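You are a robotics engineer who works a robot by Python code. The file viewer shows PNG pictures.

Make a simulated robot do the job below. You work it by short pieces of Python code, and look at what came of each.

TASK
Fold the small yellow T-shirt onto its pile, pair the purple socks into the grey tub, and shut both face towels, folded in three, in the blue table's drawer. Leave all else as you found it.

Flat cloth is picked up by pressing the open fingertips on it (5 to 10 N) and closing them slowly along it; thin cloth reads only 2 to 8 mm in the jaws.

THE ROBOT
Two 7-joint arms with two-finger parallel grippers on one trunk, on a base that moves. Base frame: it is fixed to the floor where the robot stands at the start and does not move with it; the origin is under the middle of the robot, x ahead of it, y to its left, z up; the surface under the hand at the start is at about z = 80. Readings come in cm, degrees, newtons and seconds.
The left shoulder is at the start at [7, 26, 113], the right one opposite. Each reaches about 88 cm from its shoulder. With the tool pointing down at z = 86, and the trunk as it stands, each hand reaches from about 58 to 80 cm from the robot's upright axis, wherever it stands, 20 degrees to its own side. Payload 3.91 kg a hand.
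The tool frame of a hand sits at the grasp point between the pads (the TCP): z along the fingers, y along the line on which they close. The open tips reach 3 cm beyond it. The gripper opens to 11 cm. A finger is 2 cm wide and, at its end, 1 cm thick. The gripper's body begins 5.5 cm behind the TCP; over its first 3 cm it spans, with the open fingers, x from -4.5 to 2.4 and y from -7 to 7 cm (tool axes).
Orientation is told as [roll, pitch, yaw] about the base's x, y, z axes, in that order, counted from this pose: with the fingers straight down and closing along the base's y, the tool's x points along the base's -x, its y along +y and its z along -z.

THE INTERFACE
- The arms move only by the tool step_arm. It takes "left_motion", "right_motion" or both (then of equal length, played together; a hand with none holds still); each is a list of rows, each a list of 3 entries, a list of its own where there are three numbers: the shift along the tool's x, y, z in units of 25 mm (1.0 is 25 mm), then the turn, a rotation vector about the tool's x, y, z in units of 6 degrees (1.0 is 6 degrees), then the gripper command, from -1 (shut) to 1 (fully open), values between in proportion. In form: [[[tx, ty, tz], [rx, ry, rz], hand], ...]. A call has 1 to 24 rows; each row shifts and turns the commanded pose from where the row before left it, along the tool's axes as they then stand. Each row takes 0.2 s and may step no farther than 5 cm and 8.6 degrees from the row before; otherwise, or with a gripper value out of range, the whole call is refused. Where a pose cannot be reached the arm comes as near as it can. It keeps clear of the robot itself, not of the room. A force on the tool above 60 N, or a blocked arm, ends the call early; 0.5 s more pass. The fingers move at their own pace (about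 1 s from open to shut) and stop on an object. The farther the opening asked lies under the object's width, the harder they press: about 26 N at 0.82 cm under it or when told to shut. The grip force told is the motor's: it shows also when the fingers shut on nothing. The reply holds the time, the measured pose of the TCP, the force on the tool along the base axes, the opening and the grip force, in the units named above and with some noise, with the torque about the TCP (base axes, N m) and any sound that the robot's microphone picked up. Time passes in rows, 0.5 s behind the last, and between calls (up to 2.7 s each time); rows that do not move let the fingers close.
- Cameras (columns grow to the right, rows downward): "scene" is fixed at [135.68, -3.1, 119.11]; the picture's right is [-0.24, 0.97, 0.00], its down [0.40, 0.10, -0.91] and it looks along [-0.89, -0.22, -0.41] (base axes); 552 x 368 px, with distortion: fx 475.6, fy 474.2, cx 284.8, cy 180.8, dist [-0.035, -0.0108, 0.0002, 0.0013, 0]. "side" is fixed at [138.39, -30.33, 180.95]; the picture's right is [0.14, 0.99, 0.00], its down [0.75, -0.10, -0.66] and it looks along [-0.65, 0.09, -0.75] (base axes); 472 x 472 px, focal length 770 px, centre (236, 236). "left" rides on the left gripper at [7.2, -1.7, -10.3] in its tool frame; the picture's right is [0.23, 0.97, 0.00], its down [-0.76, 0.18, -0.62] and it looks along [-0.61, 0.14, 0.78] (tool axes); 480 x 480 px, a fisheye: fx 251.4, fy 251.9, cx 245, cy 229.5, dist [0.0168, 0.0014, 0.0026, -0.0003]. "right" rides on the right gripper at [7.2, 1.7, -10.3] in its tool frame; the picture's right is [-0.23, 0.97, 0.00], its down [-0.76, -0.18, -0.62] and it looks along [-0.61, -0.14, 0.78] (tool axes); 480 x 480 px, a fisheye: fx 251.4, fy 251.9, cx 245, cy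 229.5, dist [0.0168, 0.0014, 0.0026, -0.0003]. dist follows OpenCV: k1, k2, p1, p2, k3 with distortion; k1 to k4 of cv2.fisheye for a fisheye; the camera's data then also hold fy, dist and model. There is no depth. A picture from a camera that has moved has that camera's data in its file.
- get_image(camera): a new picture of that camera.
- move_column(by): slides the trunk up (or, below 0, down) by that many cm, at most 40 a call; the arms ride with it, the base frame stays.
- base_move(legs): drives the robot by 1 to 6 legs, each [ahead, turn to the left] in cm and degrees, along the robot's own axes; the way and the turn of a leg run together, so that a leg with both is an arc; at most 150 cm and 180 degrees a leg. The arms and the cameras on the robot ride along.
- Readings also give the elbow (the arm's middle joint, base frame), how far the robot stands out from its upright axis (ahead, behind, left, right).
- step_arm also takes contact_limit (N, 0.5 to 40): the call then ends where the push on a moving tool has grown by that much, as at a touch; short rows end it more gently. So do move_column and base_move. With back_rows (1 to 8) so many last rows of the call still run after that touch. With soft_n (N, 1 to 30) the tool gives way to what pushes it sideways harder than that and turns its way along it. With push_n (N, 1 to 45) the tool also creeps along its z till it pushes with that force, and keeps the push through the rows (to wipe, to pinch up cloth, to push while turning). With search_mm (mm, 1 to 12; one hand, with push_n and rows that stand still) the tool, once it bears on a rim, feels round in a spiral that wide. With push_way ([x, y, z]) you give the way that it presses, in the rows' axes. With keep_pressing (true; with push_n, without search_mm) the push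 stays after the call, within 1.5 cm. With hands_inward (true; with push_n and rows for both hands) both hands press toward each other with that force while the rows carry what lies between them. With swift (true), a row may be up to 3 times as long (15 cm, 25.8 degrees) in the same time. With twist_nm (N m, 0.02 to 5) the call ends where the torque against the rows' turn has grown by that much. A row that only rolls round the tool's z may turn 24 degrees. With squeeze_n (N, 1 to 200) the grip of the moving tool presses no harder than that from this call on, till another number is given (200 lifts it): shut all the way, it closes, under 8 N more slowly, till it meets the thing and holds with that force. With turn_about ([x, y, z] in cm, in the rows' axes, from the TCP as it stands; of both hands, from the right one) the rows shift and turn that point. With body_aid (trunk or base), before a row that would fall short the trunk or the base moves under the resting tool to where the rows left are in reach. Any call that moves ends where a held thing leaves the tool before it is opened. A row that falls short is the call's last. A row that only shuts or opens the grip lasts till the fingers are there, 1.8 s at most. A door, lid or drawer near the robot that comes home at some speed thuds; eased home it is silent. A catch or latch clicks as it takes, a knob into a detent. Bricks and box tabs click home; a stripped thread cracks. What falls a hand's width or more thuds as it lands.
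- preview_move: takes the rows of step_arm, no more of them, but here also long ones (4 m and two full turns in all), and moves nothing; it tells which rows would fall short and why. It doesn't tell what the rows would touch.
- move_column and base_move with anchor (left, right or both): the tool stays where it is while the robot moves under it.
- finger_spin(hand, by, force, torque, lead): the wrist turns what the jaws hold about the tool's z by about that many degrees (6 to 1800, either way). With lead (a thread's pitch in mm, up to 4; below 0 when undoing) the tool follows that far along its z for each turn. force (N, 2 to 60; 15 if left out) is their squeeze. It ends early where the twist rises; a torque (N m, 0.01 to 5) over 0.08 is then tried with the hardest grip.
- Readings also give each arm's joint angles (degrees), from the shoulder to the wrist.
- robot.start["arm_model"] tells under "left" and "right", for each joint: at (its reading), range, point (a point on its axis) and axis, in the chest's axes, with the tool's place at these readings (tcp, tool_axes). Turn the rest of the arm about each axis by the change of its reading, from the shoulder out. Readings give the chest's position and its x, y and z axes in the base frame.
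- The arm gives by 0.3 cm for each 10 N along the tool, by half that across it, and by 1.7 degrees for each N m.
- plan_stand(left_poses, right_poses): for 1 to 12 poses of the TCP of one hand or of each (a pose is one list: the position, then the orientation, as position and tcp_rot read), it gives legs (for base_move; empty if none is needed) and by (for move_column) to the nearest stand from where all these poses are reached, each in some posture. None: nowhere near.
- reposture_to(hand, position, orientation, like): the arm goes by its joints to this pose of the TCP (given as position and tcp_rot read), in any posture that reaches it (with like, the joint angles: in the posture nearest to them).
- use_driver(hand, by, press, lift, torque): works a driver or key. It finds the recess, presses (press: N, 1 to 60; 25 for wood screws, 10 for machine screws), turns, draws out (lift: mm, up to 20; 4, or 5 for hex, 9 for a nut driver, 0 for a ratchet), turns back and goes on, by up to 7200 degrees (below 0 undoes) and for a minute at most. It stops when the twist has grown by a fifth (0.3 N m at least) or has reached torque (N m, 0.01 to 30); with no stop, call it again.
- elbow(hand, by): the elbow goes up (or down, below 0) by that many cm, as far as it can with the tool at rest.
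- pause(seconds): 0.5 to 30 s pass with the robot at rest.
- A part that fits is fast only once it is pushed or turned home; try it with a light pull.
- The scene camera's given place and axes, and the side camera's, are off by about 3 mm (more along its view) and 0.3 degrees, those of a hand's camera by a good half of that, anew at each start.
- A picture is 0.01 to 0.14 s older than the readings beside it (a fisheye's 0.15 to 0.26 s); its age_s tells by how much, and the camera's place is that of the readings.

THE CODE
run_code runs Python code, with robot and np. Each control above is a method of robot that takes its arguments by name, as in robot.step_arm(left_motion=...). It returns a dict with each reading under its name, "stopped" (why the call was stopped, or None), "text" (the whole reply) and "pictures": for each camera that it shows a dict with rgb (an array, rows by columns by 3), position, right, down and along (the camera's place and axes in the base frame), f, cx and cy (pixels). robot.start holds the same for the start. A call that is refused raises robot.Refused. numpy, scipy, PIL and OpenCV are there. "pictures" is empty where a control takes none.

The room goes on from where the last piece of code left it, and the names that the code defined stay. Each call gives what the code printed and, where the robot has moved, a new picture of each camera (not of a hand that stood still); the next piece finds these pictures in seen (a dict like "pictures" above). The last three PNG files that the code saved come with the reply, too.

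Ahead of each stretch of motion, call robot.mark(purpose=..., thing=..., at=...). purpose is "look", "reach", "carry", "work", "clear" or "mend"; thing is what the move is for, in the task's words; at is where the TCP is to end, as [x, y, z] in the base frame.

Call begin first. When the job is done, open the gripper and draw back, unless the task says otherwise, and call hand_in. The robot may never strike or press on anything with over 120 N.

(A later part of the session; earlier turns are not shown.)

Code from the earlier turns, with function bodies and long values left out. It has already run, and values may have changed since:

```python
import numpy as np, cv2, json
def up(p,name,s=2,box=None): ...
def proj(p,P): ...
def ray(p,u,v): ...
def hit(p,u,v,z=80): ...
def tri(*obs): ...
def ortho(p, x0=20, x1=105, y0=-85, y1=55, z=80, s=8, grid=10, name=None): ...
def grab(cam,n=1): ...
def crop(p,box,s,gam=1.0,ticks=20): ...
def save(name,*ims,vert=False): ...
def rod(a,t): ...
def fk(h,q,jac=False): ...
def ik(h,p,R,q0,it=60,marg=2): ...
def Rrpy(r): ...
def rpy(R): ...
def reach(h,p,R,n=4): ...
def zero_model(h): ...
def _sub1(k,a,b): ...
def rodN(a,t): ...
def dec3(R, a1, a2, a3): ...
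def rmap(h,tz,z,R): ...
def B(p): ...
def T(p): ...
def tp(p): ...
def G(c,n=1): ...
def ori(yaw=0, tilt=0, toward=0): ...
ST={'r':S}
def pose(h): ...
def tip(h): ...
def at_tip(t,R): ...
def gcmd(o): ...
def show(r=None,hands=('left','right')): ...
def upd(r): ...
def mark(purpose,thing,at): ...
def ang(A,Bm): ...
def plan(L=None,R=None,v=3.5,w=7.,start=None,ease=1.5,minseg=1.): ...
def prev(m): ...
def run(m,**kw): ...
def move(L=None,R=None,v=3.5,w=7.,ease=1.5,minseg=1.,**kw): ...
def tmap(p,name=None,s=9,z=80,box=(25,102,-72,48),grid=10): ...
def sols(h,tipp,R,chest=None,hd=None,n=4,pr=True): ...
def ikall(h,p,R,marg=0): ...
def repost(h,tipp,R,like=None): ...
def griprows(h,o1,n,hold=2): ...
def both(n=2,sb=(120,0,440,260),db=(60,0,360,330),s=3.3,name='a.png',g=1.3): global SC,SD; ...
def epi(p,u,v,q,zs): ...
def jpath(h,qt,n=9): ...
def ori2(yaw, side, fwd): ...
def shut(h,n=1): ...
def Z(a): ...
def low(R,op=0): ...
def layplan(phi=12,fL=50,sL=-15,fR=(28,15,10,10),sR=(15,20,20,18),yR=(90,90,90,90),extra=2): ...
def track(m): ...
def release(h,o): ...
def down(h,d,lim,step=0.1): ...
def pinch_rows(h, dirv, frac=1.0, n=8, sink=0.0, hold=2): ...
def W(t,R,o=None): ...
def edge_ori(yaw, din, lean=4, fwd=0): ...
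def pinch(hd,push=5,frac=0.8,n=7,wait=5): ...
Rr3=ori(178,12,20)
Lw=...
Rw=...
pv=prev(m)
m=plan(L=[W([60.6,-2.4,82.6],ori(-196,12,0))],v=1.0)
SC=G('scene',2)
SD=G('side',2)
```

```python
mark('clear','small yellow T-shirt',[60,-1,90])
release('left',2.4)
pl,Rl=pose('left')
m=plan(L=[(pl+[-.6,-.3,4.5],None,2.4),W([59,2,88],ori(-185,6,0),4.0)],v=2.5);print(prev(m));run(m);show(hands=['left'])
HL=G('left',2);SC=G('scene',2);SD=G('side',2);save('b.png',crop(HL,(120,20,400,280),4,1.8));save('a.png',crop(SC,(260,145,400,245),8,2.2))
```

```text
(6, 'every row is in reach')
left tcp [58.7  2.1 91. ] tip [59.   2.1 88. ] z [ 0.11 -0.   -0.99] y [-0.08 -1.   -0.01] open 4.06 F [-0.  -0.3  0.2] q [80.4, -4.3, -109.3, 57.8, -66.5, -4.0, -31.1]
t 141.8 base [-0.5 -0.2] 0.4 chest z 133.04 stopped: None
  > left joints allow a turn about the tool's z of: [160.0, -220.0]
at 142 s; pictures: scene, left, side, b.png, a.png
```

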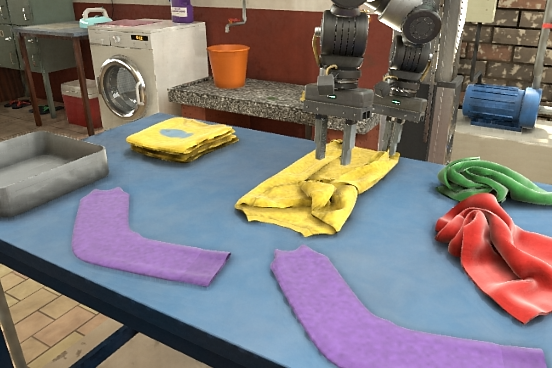

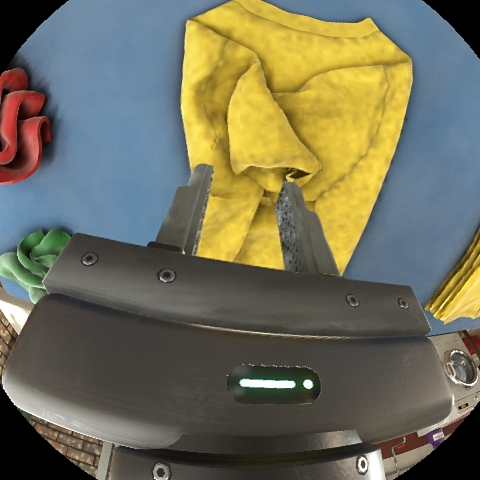

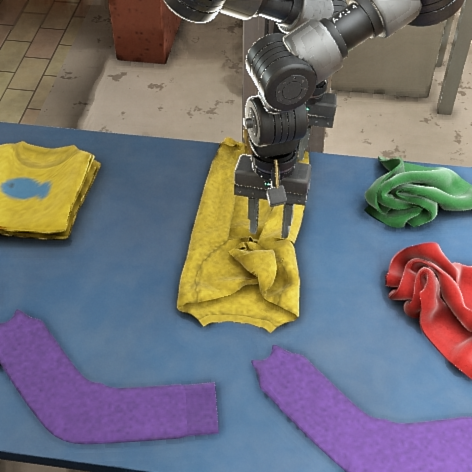

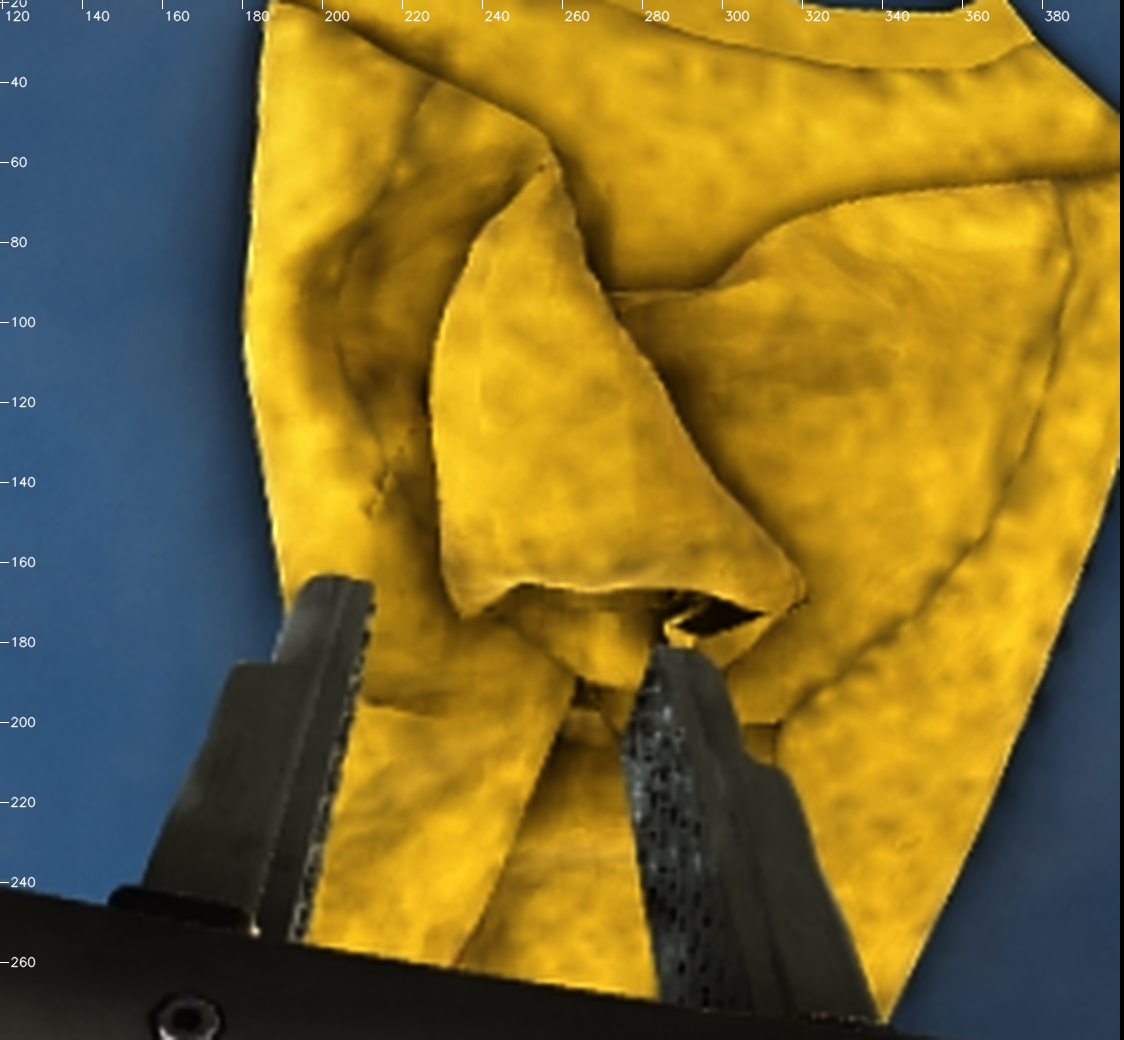

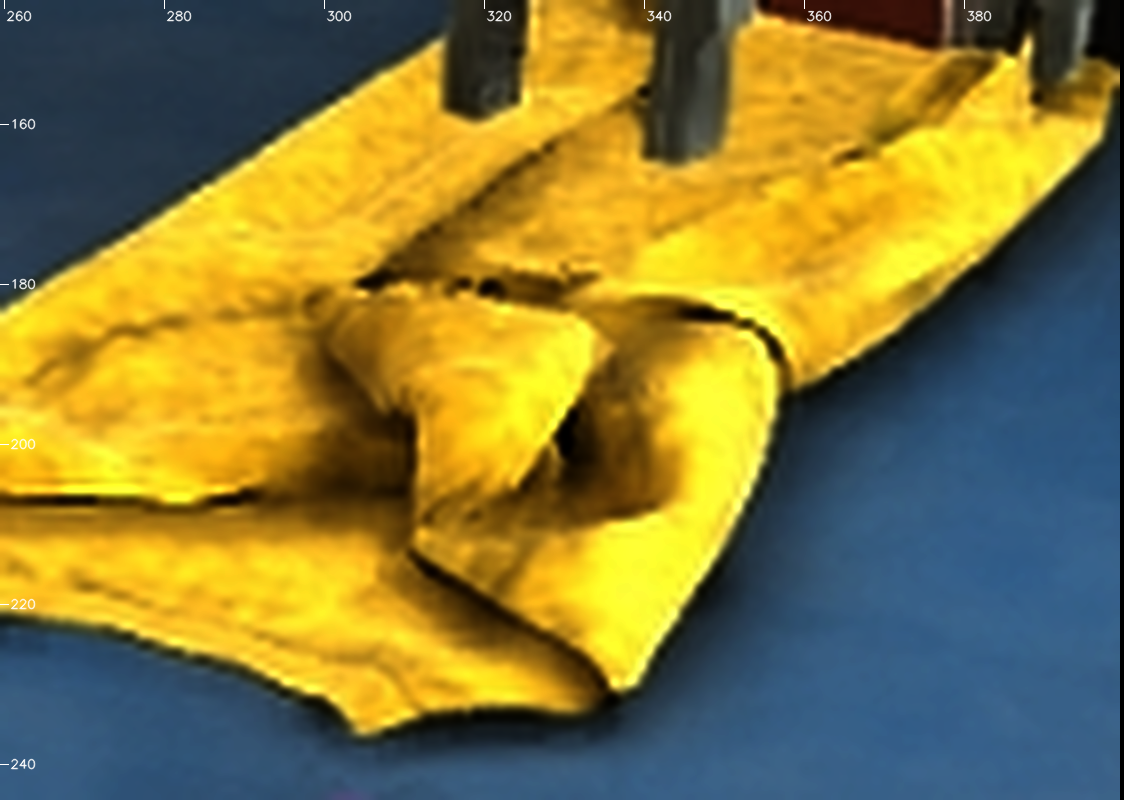

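```python
save('a.png',crop(SD,(215,225,305,325),9,1.6,ticks=10))
for uv in[(235,173),(248,165),(228,120),(320,168),(256,58),(260,140)]:print(uv,epi(HL,*uv,SC,[81,82,83]))
print(tri((HL,235,173),(SC,336,188)),tri((HL,320,168),(SC,300,183)),tri((HL,248,165),(SC,331,184)))
```

```text
(235, 173) [(81, [57.4, 2.6, 81.0], [336.0, 192.0]), (82, [57.8, 2.6, 82.0], [336.0, 188.0]), (83, [58.1, 2.6, 83.0], [335.0, 184.0])]
(248, 165) [(81, [58.3, 1.6, 81.0], [329.0, 193.0]), (82, [58.6, 1.7, 82.0], [329.0, 189.0]), (83, [58.9, 1.7, 83.0], [329.0, 184.0])]
(228, 120) [(81, [62.0, 3.8, 81.0], [332.0, 203.0]), (82, [62.1, 3.7, 82.0], [332.0, 198.0]), (83, [62.2, 3.7, 83.0], [332.0, 193.0])]
(320, 168) [(81, [59.1, -4.8, 81.0], [297.0, 187.0]), (82, [59.4, -4.4, 82.0], [298.0, 183.0]), (83, [59.6, -4.1, 83.0], [299.0, 179.0])]
(256, 58) [(81, [67.3, 2.3, 81.0], [311.0, 214.0]), (82, [67.2, 2.3, 82.0], [312.0, 208.0]), (83, [67.1, 2.4, 83.0], [313.0, 203.0])]
(260, 140) [(81, [60.6, 0.9, 81.0], [321.0, 197.0]), (82, [60.8, 1.0, 82.0], [321.0, 192.0]), (83, [61.1, 1.1, 83.0], [321.0, 188.0])]
(array([57.76,  2.63, 81.97]), array([0.01, 0.01])) (array([59.36, -4.19, 82.17]), array([0.18, 0.18])) (array([58.88,  1.89, 83.06]), array([0.18, 0.18]))
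at 142 s; pictures: a.png
```

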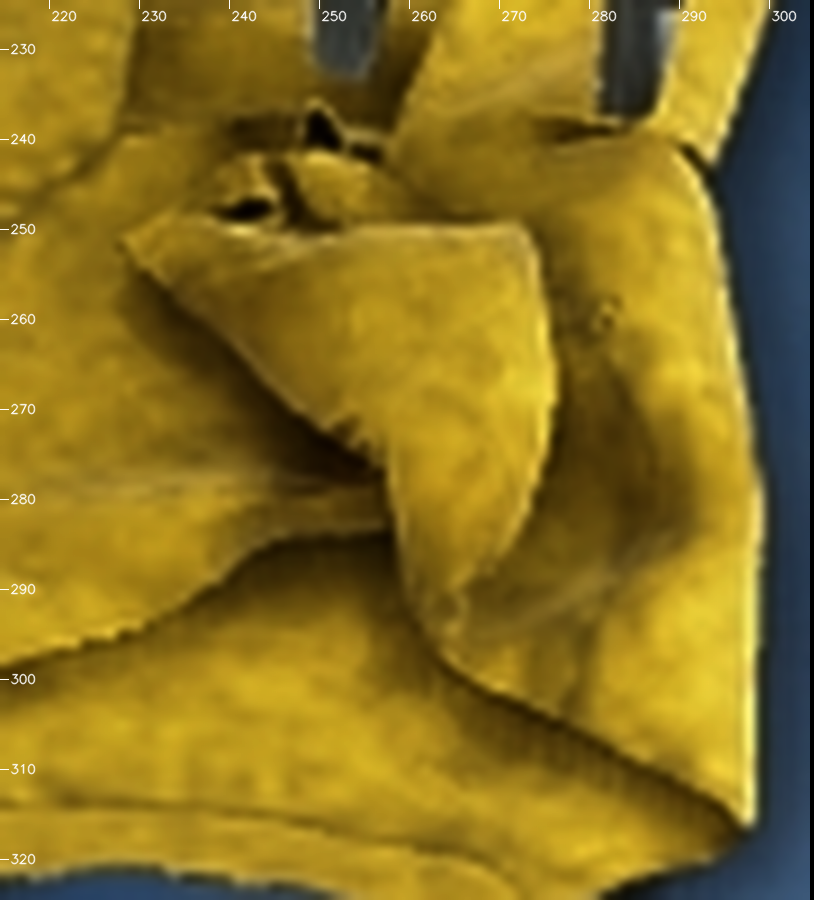

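```python
dS=np.array([0.6,-0.8,0]);RS=ori(-143,6,37);cg=np.array([58.55,1.6,81.75])
mark('work','small yellow T-shirt',[62.5,-5,85])
m=plan(L=[W(cg+[0,0,2.5],RS,3.9),W(cg,RS,3.9)],v=2,w=8.3);print(prev(m));run(m);HLa=G('left')
run({'left_motion':pinch_rows('left',dS,0.3,n=5)});show(hands=['left']);HLb=G('left')
if 0.15<ST['r']['left_opening']<0.58:
    m=plan(L=[W([59.6,0.3,84.8],ori(-143,10,10)),W([61.6,-3,84.8],ori(-148,16,-10)),W([62.8,-5.2,82.2],ori(-150,22,-30))],v=1.8);pv=prev(m);print(pv)
    if 'every' in pv[1]:run(m);show(hands=['left'])
HL=G('left',2);SC=G('scene',2);save('b.png',crop(HLa,(160,70,340,270),2.6,1.8),crop(HLb,(160,70,340,270),2.6,1.8),crop(HL,(100,30,340,270),2.2,1.8));save('a.png',crop(SC,(240,145,380,245),8,2.2))
```

```text
(8, 'every row is in reach')
left tcp [58.6  0.9 84.8] tip [58.8  1.1 81.8] z [ 0.07  0.06 -1.  ] y [ 0.6  -0.8  -0.01] open 0.29 F [ 0.2 -0.3  0.4] q [70.3, -14.7, -106.4, 30.4, -67.8, -6.1, -5.3]
t 146.2 base [-0.5 -0.2] 0.4 chest z 133.04 stopped: None
  > left joints allow a turn about the tool's z of: [200.0, -210.0]
(8, 'every row is in reach')
left tcp [61.9 -4.6 85. ] tip [62.8 -5.2 82.2] z [ 0.33 -0.19 -0.93] y [ 0.44 -0.84  0.33] open 0.26 F [ 0.  -0.1  0.3] q [69.2, -7.1, -105.1, 48.1, -46.5, -16.7, -8.2]
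t 148.2 base [-0.5 -0.2] 0.4 chest z 133.04 stopped: None
  > left joints allow a turn about the tool's z of: [200.0, -140.0]
at 148 s; pictures: scene, left, side, b.png, a.png
```

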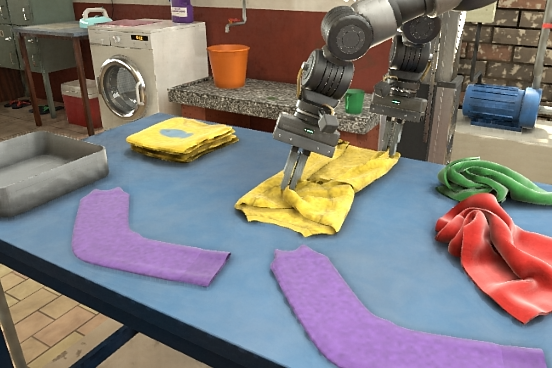

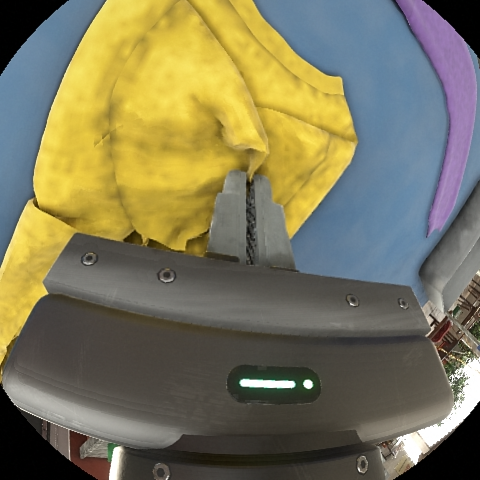

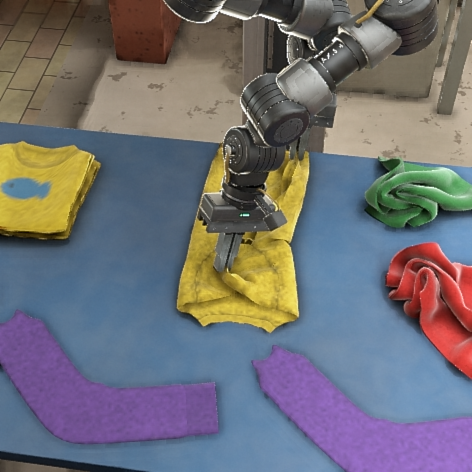

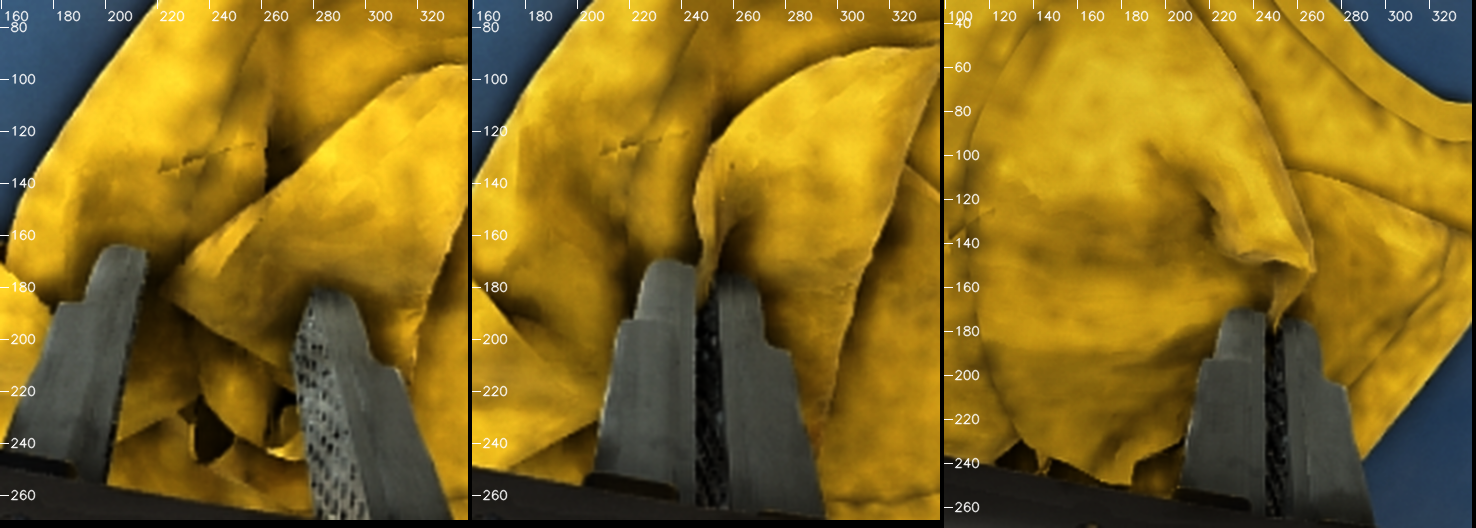

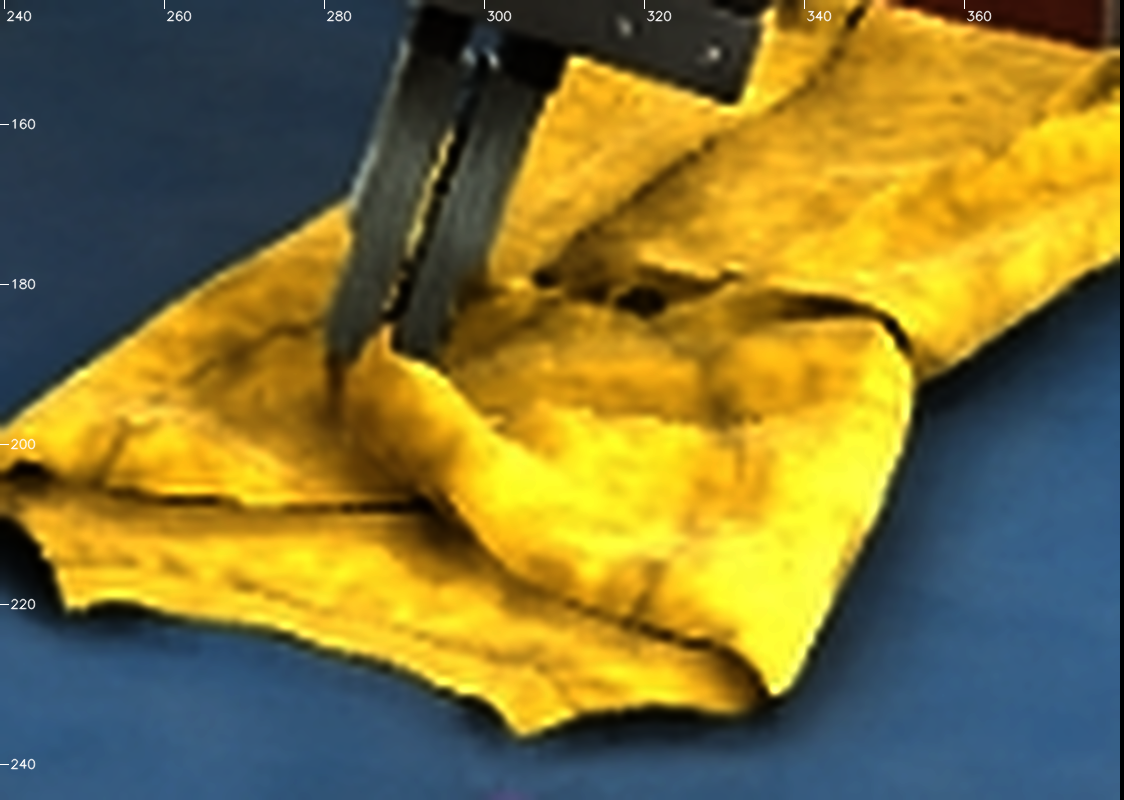

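```python
move(L=[W([62.9,-6.8,82.0],None or pose('left')[1])],v=1)
release('left',2.4)
pl,Rl=pose('left');Rk=ori(-165,10,0)
mark('work','small yellow T-shirt',[63.5,5,83.7])
m=plan(L=[(pl-Rl[:,2]*4.5,None,2.4),W([61,2,86],ori(-160,12,-10),0),W([61,4.9,81.4],Rk,0)],v=2.8);print(prev(m));run(m)
Rm=pose('left')[1];stp=(Rm.T@np.array([0.42,0.03,0])/2.5).tolist()
run({'left_motion':[[[0,0,0],[0,0,0],-1.]]*4+[[stp,[0,0,0],-1.]]*6},push_n=3);show()
SD=G('side',2);SC=G('scene',2);save('c.png',tmap(SD,s=14,box=(25,85,-38,28),grid=5));save('a.png',crop(SC,(220,115,440,245),5.5,2.0))
```

```text
(8, 'every row is in reach')
left tcp [63.1  5.1 83.6] tip [63.7  5.1 80.7] z [ 0.18 -0.   -0.98] y [ 0.25 -0.97  0.05] open 0.0 F [-0.6 -0.4  0.9] q [71.6, -8.2, -114.0, 34.9, -56.0, -1.6, -26.5]
right tcp [33.4  5.  84.5] tip [33.9  4.8 81.5] z [ 0.18 -0.06 -0.98] y [-0.   -1.    0.06] open 0.47 F [-0.2  0.3  0.1] q [72.7, -19.1, -122.9, 93.0, -71.9, -25.8, 25.6]
t 154.6 base [-0.5 -0.2] 0.4 chest z 133.13 stopped: None
  > left joints allow a turn about the tool's z of: [170.0, -280.0]
at 155 s; pictures: scene, left, side, c.png, a.png
```

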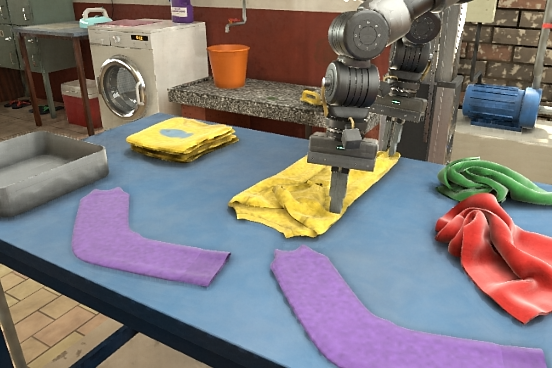

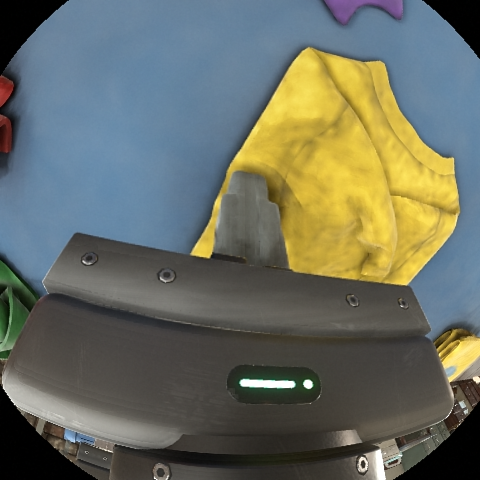

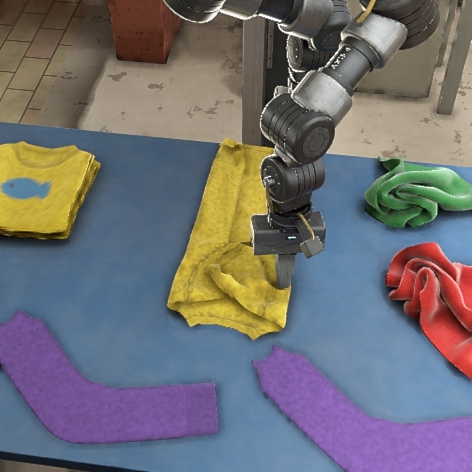

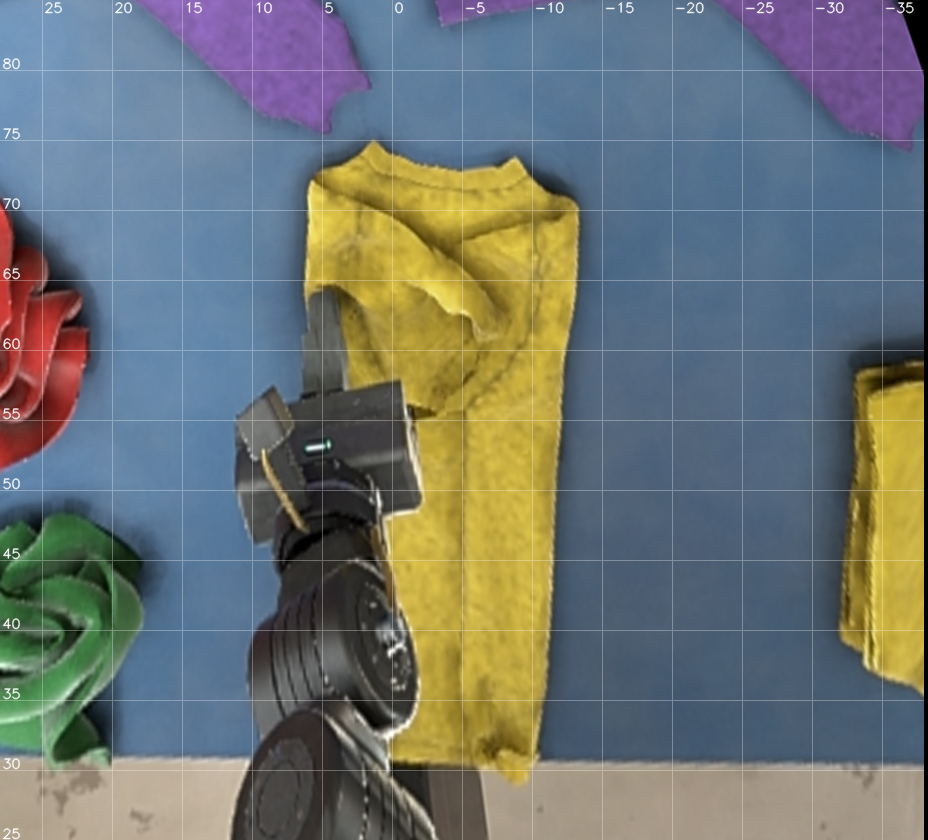

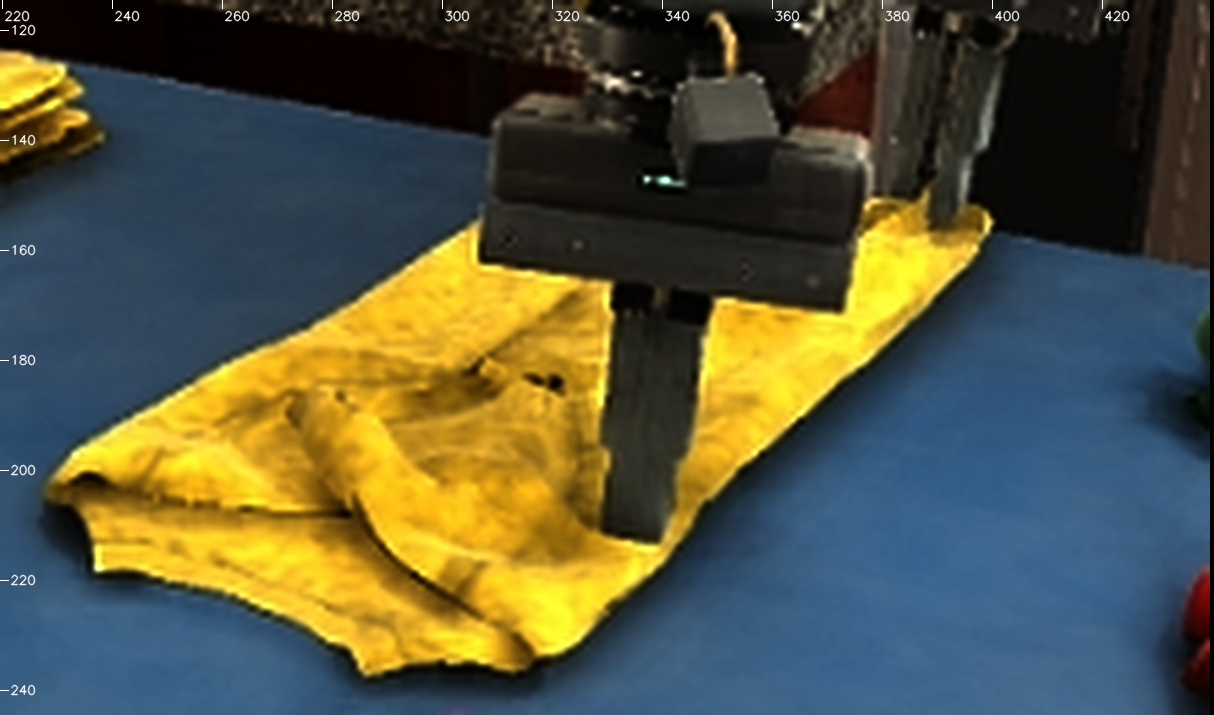

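```python
mark('clear','small yellow T-shirt',pose('right')[0]+[0,0,5])
release('right',2.6)
pl,Rl=pose('left');pr,Rr=pose('right')
RLh=ori2(-90,-11,4);RRh=ori2(90,11,4)
mark('reach','small yellow T-shirt',[31.7,4.6,83.5])
Lw=[(pl+[-.5,0,5],None,0),W([50,8,89],ori2(-135,-8,6),3),W([37,7,88],ori2(-100,-11,4),4.4),W([31.8,4.8,84.5],RLh,4.4)]
Rw=[(pr+[-.5,0,5],None,2.6),W([32.5,-5,88],ori2(140,8,5),4),W([31.5,-8.6,87],ori2(102,11,4),4.4),W([31.6,-8.4,84.5],RRh,4.4)]
m=plan(Lw,Rw,v=3.5,w=8);pv=prev(m);print(pv)
if 'every' in pv[1]:run(m);show()
HL=G('left',2);HR=G('right',2);SD=G('side',2);SC=G('scene')
save('c.png',tmap(SD,s=14,box=(25,85,-38,28),grid=5));save('b.png',tmap(HL,s=30,box=(24,44,-14,12),grid=2,z=80.5),tmap(HR,s=30,box=(24,44,-16,10),grid=2,z=80.5))
```

```text
(15, 'every row is in reach')
left tcp [31.6  5.2 87.4] tip [31.8  4.7 84.5] z [ 0.07 -0.19 -0.98] y [1.   0.01 0.07] open 4.37 F [ 0.1 -0.2  0.4] q [67.8, 11.2, -110.2, 119.2, -68.2, -37.4, 102.4]
right tcp [31.3 -9.  87.5] tip [31.5 -8.4 84.5] z [ 0.07  0.19 -0.98] y [-1.    0.   -0.07] open 4.47 F [-0.3  0.2 -0.3] q [71.5, 16.1, -116.6, 123.7, -61.3, -38.6, 100.0]
t 158.7 base [-0.5 -0.2] 0.4 chest z 133.07 stopped: None
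  > left joints allow a turn about the tool's z of: [280.0, -70.0]
  > right joints allow a turn about the tool's z of: [70.0, -270.0]
at 159 s; pictures: scene, right, left, side, c.png, b.png
```

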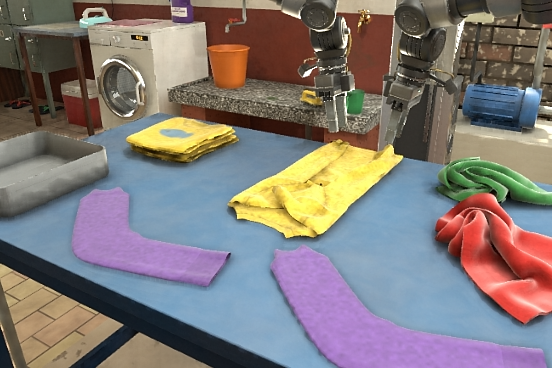

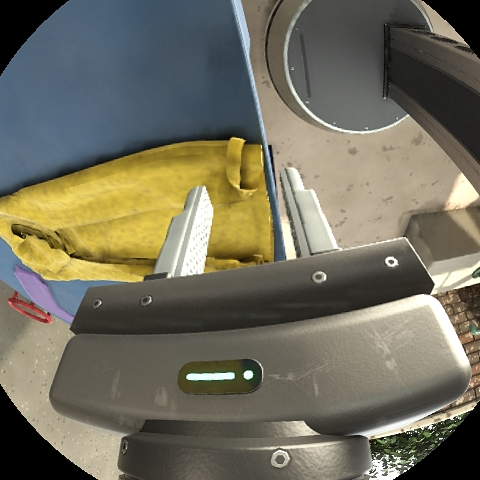

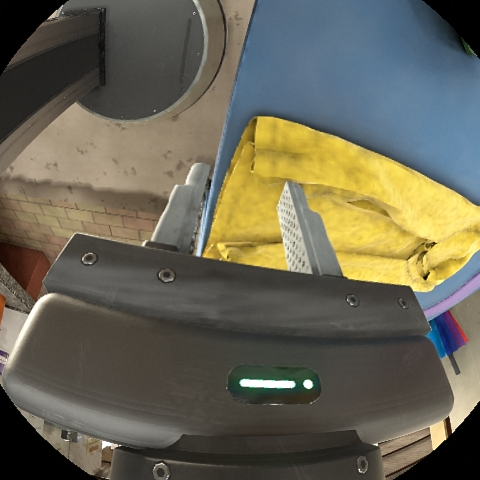

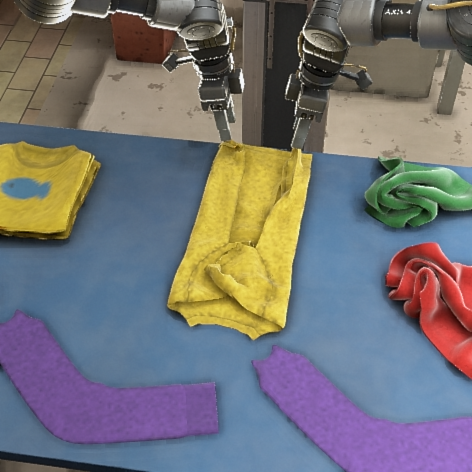

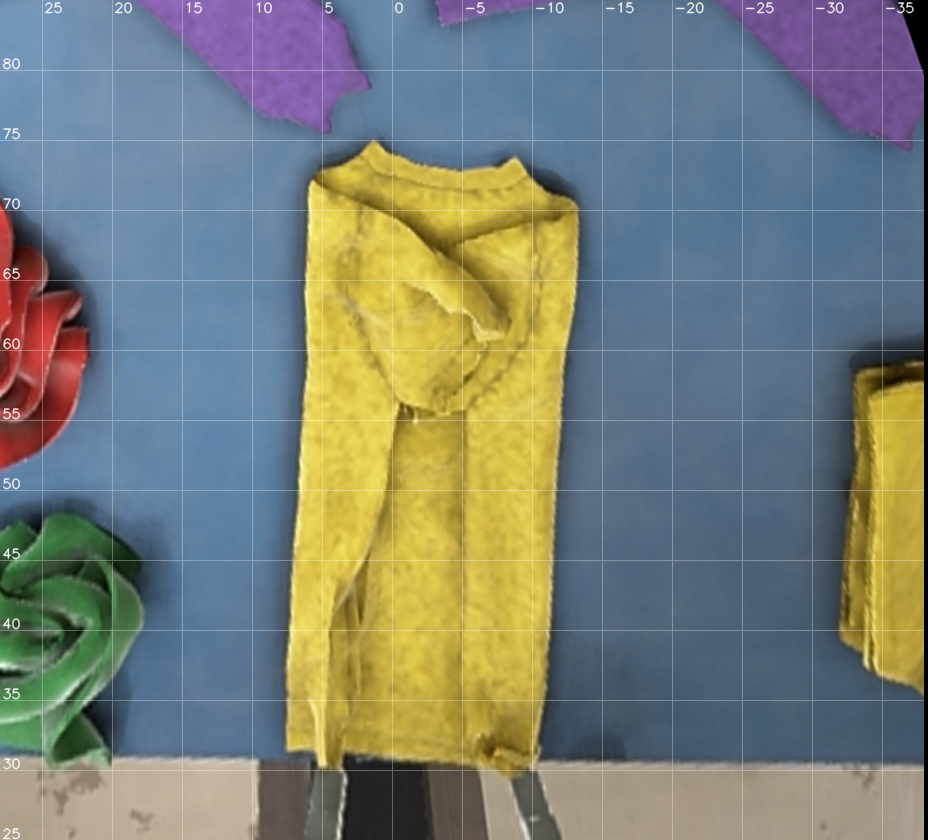

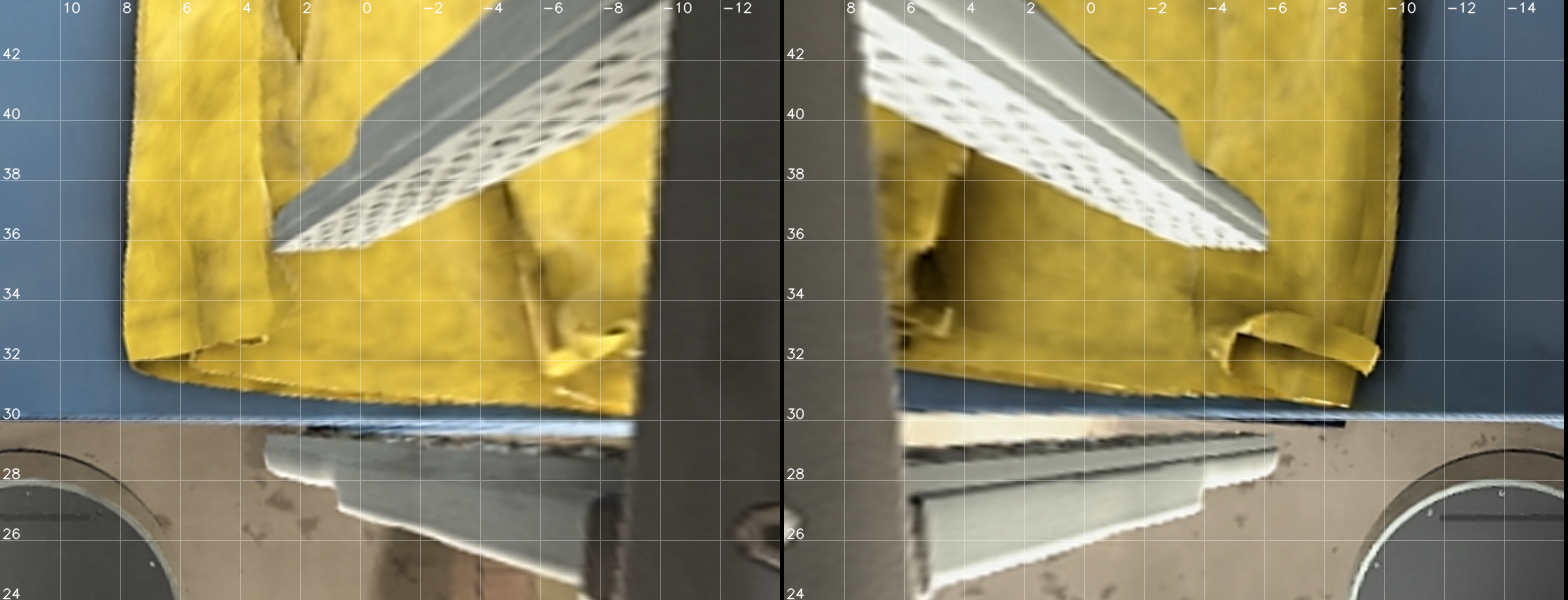

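```python
m=plan([W([33.0,5.4,81.4],RLh)],[W([32.05,-7.6,81.4],RRh)],v=2);print(prev(m));run(m)
mark('work','small yellow T-shirt',[69.5,3.5,85])
pinch({'left':[1,0,0],'right':[1,0,0]},push=5,frac=0.85)
HL=G('left',1);HR=G('right',1);save('b.png',crop(HL,(160,70,360,270),3.5,1.5),crop(HR,(140,70,340,270),3.5,1.3))
```

```text
(4, 'every row is in reach')
left tcp [34.5  5.7 83.6] tip [34.7  5.2 80.6] z [ 0.07 -0.2  -0.98] y [ 1.   -0.    0.07] open 0.65 F [-1.3 -0.4  4. ] q [63.8, 15.0, -109.5, 109.7, -59.8, -36.7, 85.6]
right tcp [33.6 -7.8 83.4] tip [33.8 -7.3 80.5] z [ 0.07  0.2  -0.98] y [-1.    0.   -0.07] open 0.68 F [-1.2 -0.   4.3] q [66.7, 17.2, -115.5, 113.3, -54.4, -37.4, 86.6]
t 163.2 base [-0.5 -0.2] 0.4 chest z 133.07 stopped: None
  > left joints allow a turn about the tool's z of: [270.0, -90.0]
  > right joints allow a turn about the tool's z of: [90.0, -270.0]
at 163 s; pictures: scene, right, left, side, b.png
```

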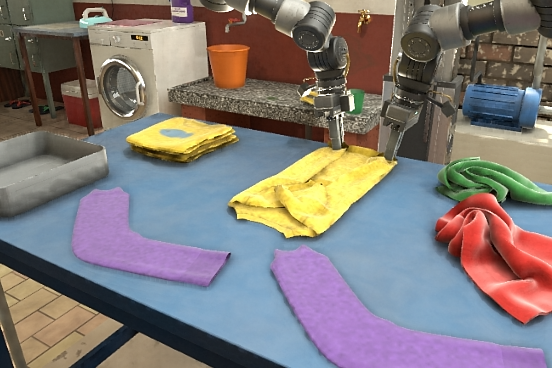

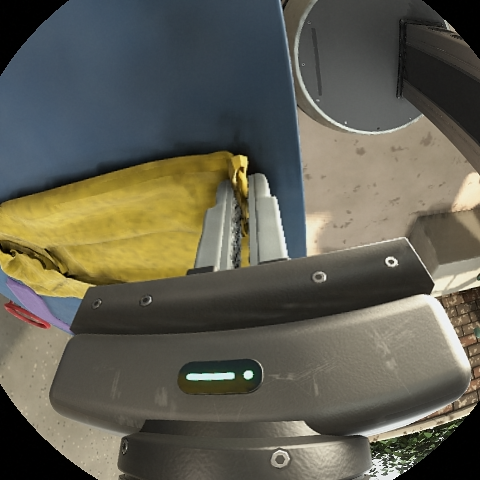

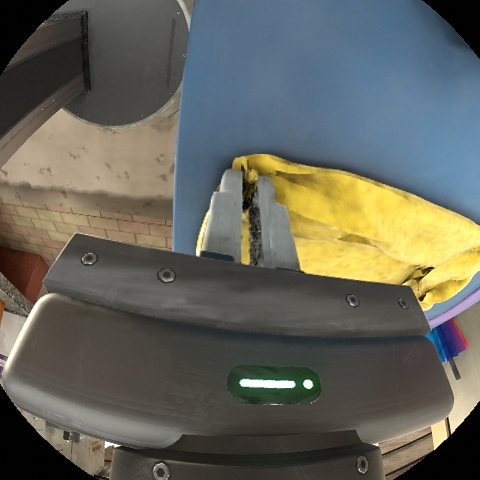

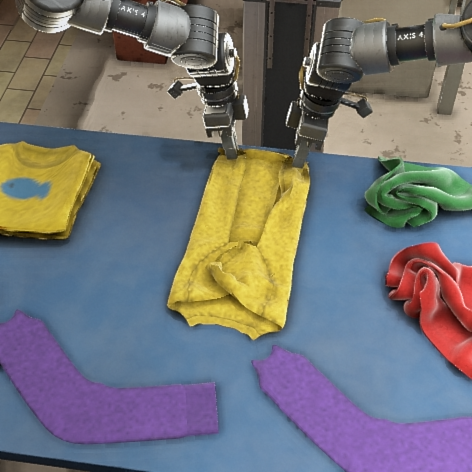

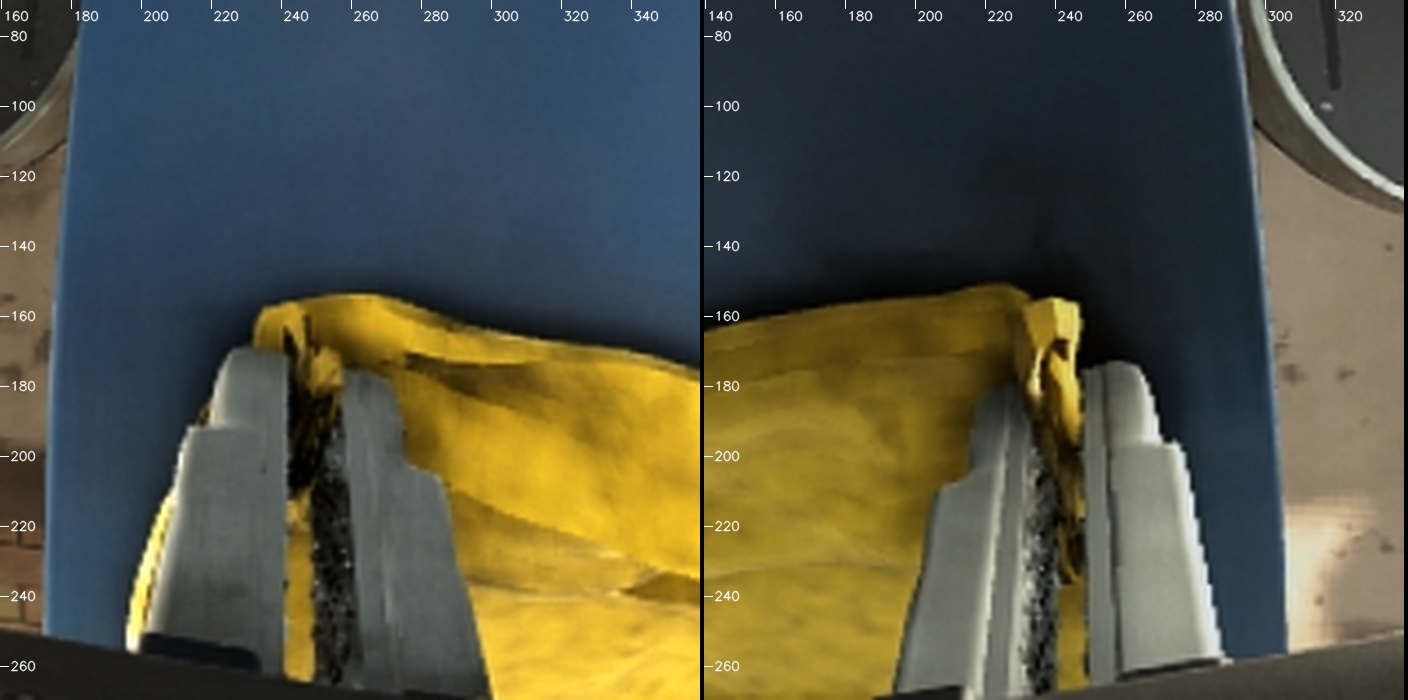

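```python
for z in(20,30,40):print(z,[hit(HR,u,v,z).round(1) for u,v in[(310,50),(400,22),(399,97),(375,131)]])
def pairway(pts,RLs,RRs):
    Lw=[W(a,R_) for (a,b),R_ in zip(pts,RLs)];Rw=[W(b,R_) for (a,b),R_ in zip(pts,RRs)];return Lw,Rw
pts=[([37.5,5.0,86],[36.6,-7.6,86]),([44,4.5,91],[43,-8.1,91]),([50.3,4.0,92.5],[49.2,-8.6,92.5])]
Lw,Rw=pairway(pts,[ori2(-90,-11,f) for f in(6,4,0)],[ori2(90,11,f) for f in(6,4,0)])
m=plan(Lw,Rw,v=2.6);pv=prev(m);print(pv)
if 'every' in pv[1]:run(m);show()
SC=G('scene');HL=G('left');HR=G('right');save('a.png',crop(SC,(200,60,420,245),5,1.8))
```

```text
20 [array([18.9, -2. , 20. ]), array([-7.8, -9.5, 20. ]), array([-8.6, 14.2, 20. ]), array([-1. , 26.3, 20. ])]
30 [array([20.7, -4.1, 30. ]), array([ -2.3, -10.5,  30. ]), array([-3.1,  9.9, 30. ]), array([ 3.5, 20.3, 30. ])]
40 [array([22.4, -6.2, 40. ]), array([  3.1, -11.6,  40. ]), array([ 2.5,  5.5, 40. ]), array([ 8. , 14.3, 40. ])]
(10, 'every row is in reach')
left tcp [50.4  4.6 95.3] tip [50.5  4.1 92.3] z [ 0.   -0.19 -0.98] y [1. 0. 0.] open 0.42 F [-0.2 -0.5  0.3] q [80.7, 12.9, -99.6, 90.3, -67.6, -6.6, 75.6]
right tcp [49.3 -9.2 95.3] tip [49.3 -8.6 92.3] z [-0.    0.19 -0.98] y [-1. -0.  0.] open 0.68 F [-0.4 -0.2 -0.4] q [84.2, 19.6, -105.9, 98.2, -62.2, -5.6, 77.0]
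t 165.5 base [-0.5 -0.2] 0.4 chest z 133.16 stopped: None
  > left joints allow a turn about the tool's z of: [270.0, -100.0]
  > right joints allow a turn about the tool's z of: [100.0, -260.0]
at 166 s; pictures: scene, right, left, side, a.png
```

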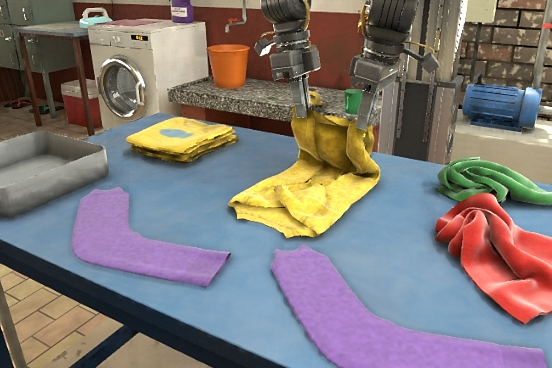

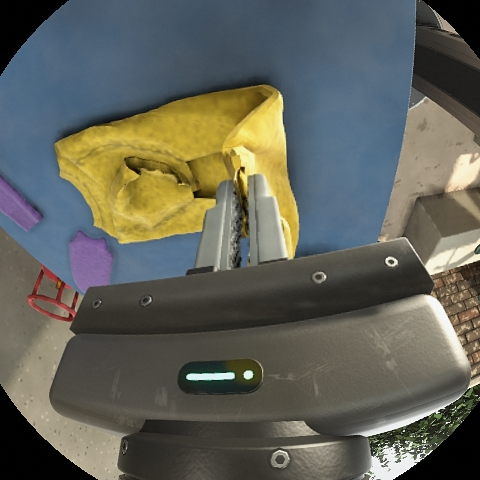

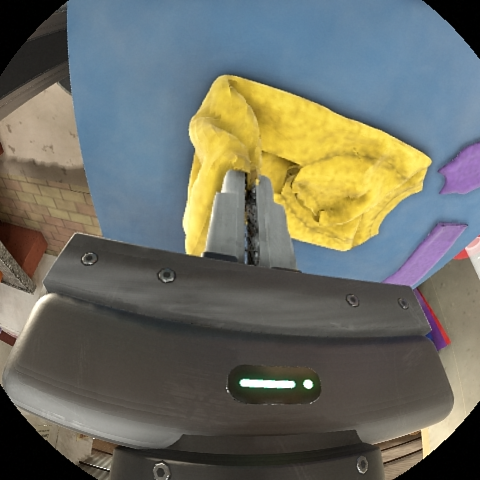

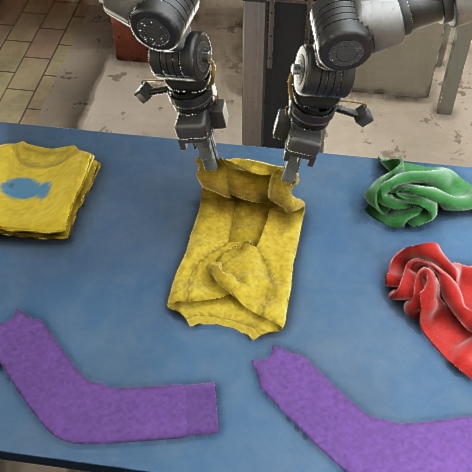

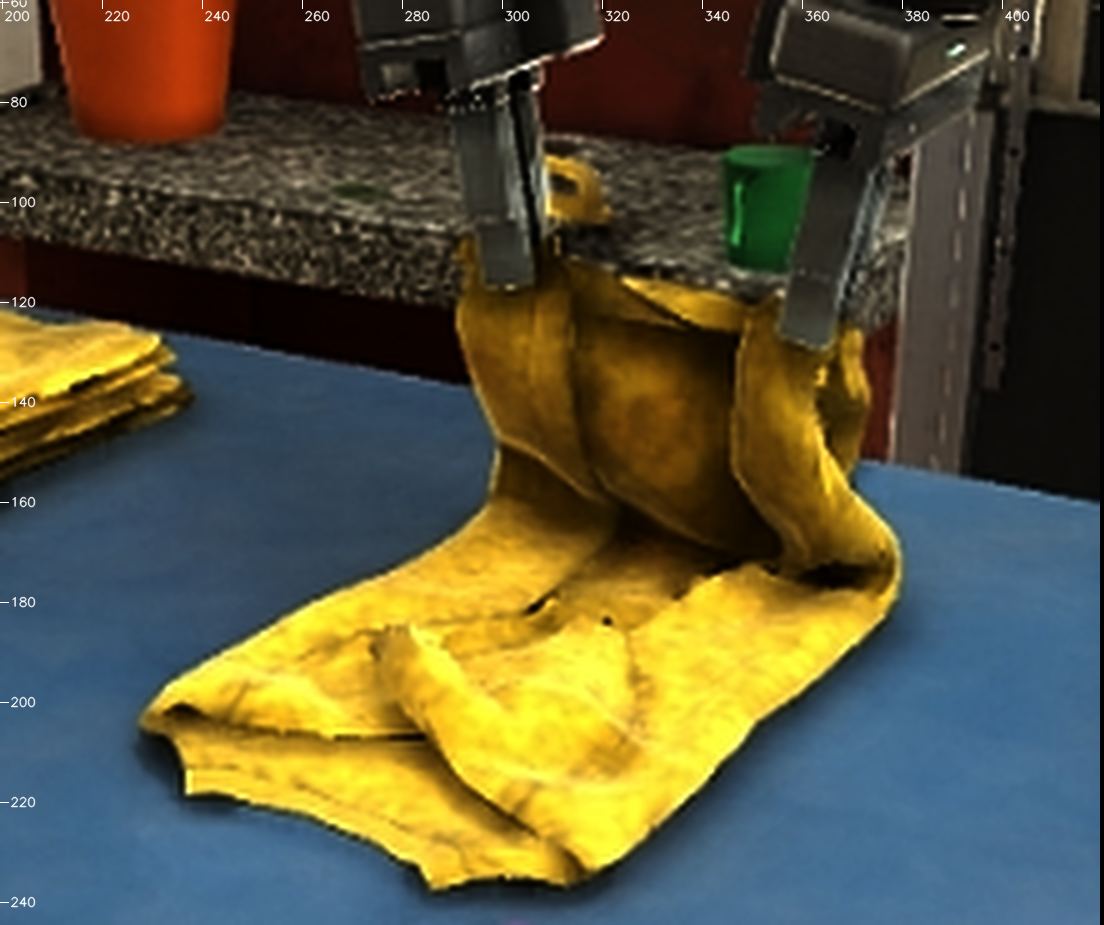

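```python
upd(robot.base_move(legs=[[11.5,0]]));show()
pts=[([66,3.3,88],[64.8,-9.4,88]),([69.2,3.0,82.6],[67.9,-9.8,82.6])]
Lw,Rw=pairway(pts,[ori2(-90,-11,f) for f in(-5,-12)],[ori2(90,11,f) for f in(-5,-12)])
m=plan(Lw,Rw,v=2.2);pv=prev(m);print(pv)
if 'every' in pv[1]:run(m);show()
SC=G('scene',2);SD=G('side',2);HL=G('left');HR=G('right');save('a.png',crop(SC,(200,120,400,255),6,2.0))
save('b.png',tmap(HL,s=22,box=(48,80,-16,12),grid=2,z=81),tmap(HR,s=22,box=(48,80,-18,10),grid=2,z=81))
```

```text
left tcp [61.9  4.5 95.4] tip [61.9  3.9 92.4] z [ 0.   -0.19 -0.98] y [ 1. -0.  0.] open 0.42 F [-0.  -0.2  0.4] q [80.7, 12.9, -99.6, 90.2, -67.6, -6.5, 75.7]
right tcp [60.7 -9.4 95.3] tip [60.7 -8.8 92.3] z [ 0.    0.19 -0.98] y [-1.  0. -0.] open 0.68 F [-0.3  0.2 -0.3] q [84.2, 19.4, -106.0, 98.2, -62.4, -5.7, 77.2]
t 167.8 base [11.3 -0. ] -0.2 chest z 133.16 stopped: None
(8, 'every row is in reach')
left tcp [69.8  3.6 85.4] tip [69.2  3.  82.5] z [-0.2  -0.19 -0.96] y [ 0.98 -0.   -0.21] open 0.42 F [-0.1 -0.3  0.7] q [72.3, -13.6, -127.1, 20.7, -60.2, 38.4, 47.2]
right tcp [ 68.5 -10.3  85.4] tip [67.9 -9.7 82.6] z [-0.2   0.19 -0.96] y [-0.98 -0.    0.21] open 0.68 F [-0.4 -0.  -0.1] q [75.4, 3.2, -115.7, 46.0, -60.3, 23.0, 49.0]
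t 169.9 base [11.3 -0. ] -0.2 chest z 133.17 stopped: None
  > left joints allow a turn about the tool's z of: [250.0, -120.0]
  > right joints allow a turn about the tool's z of: [160.0, -250.0]
at 170 s; pictures: scene, right, left, side, a.png, b.png
```

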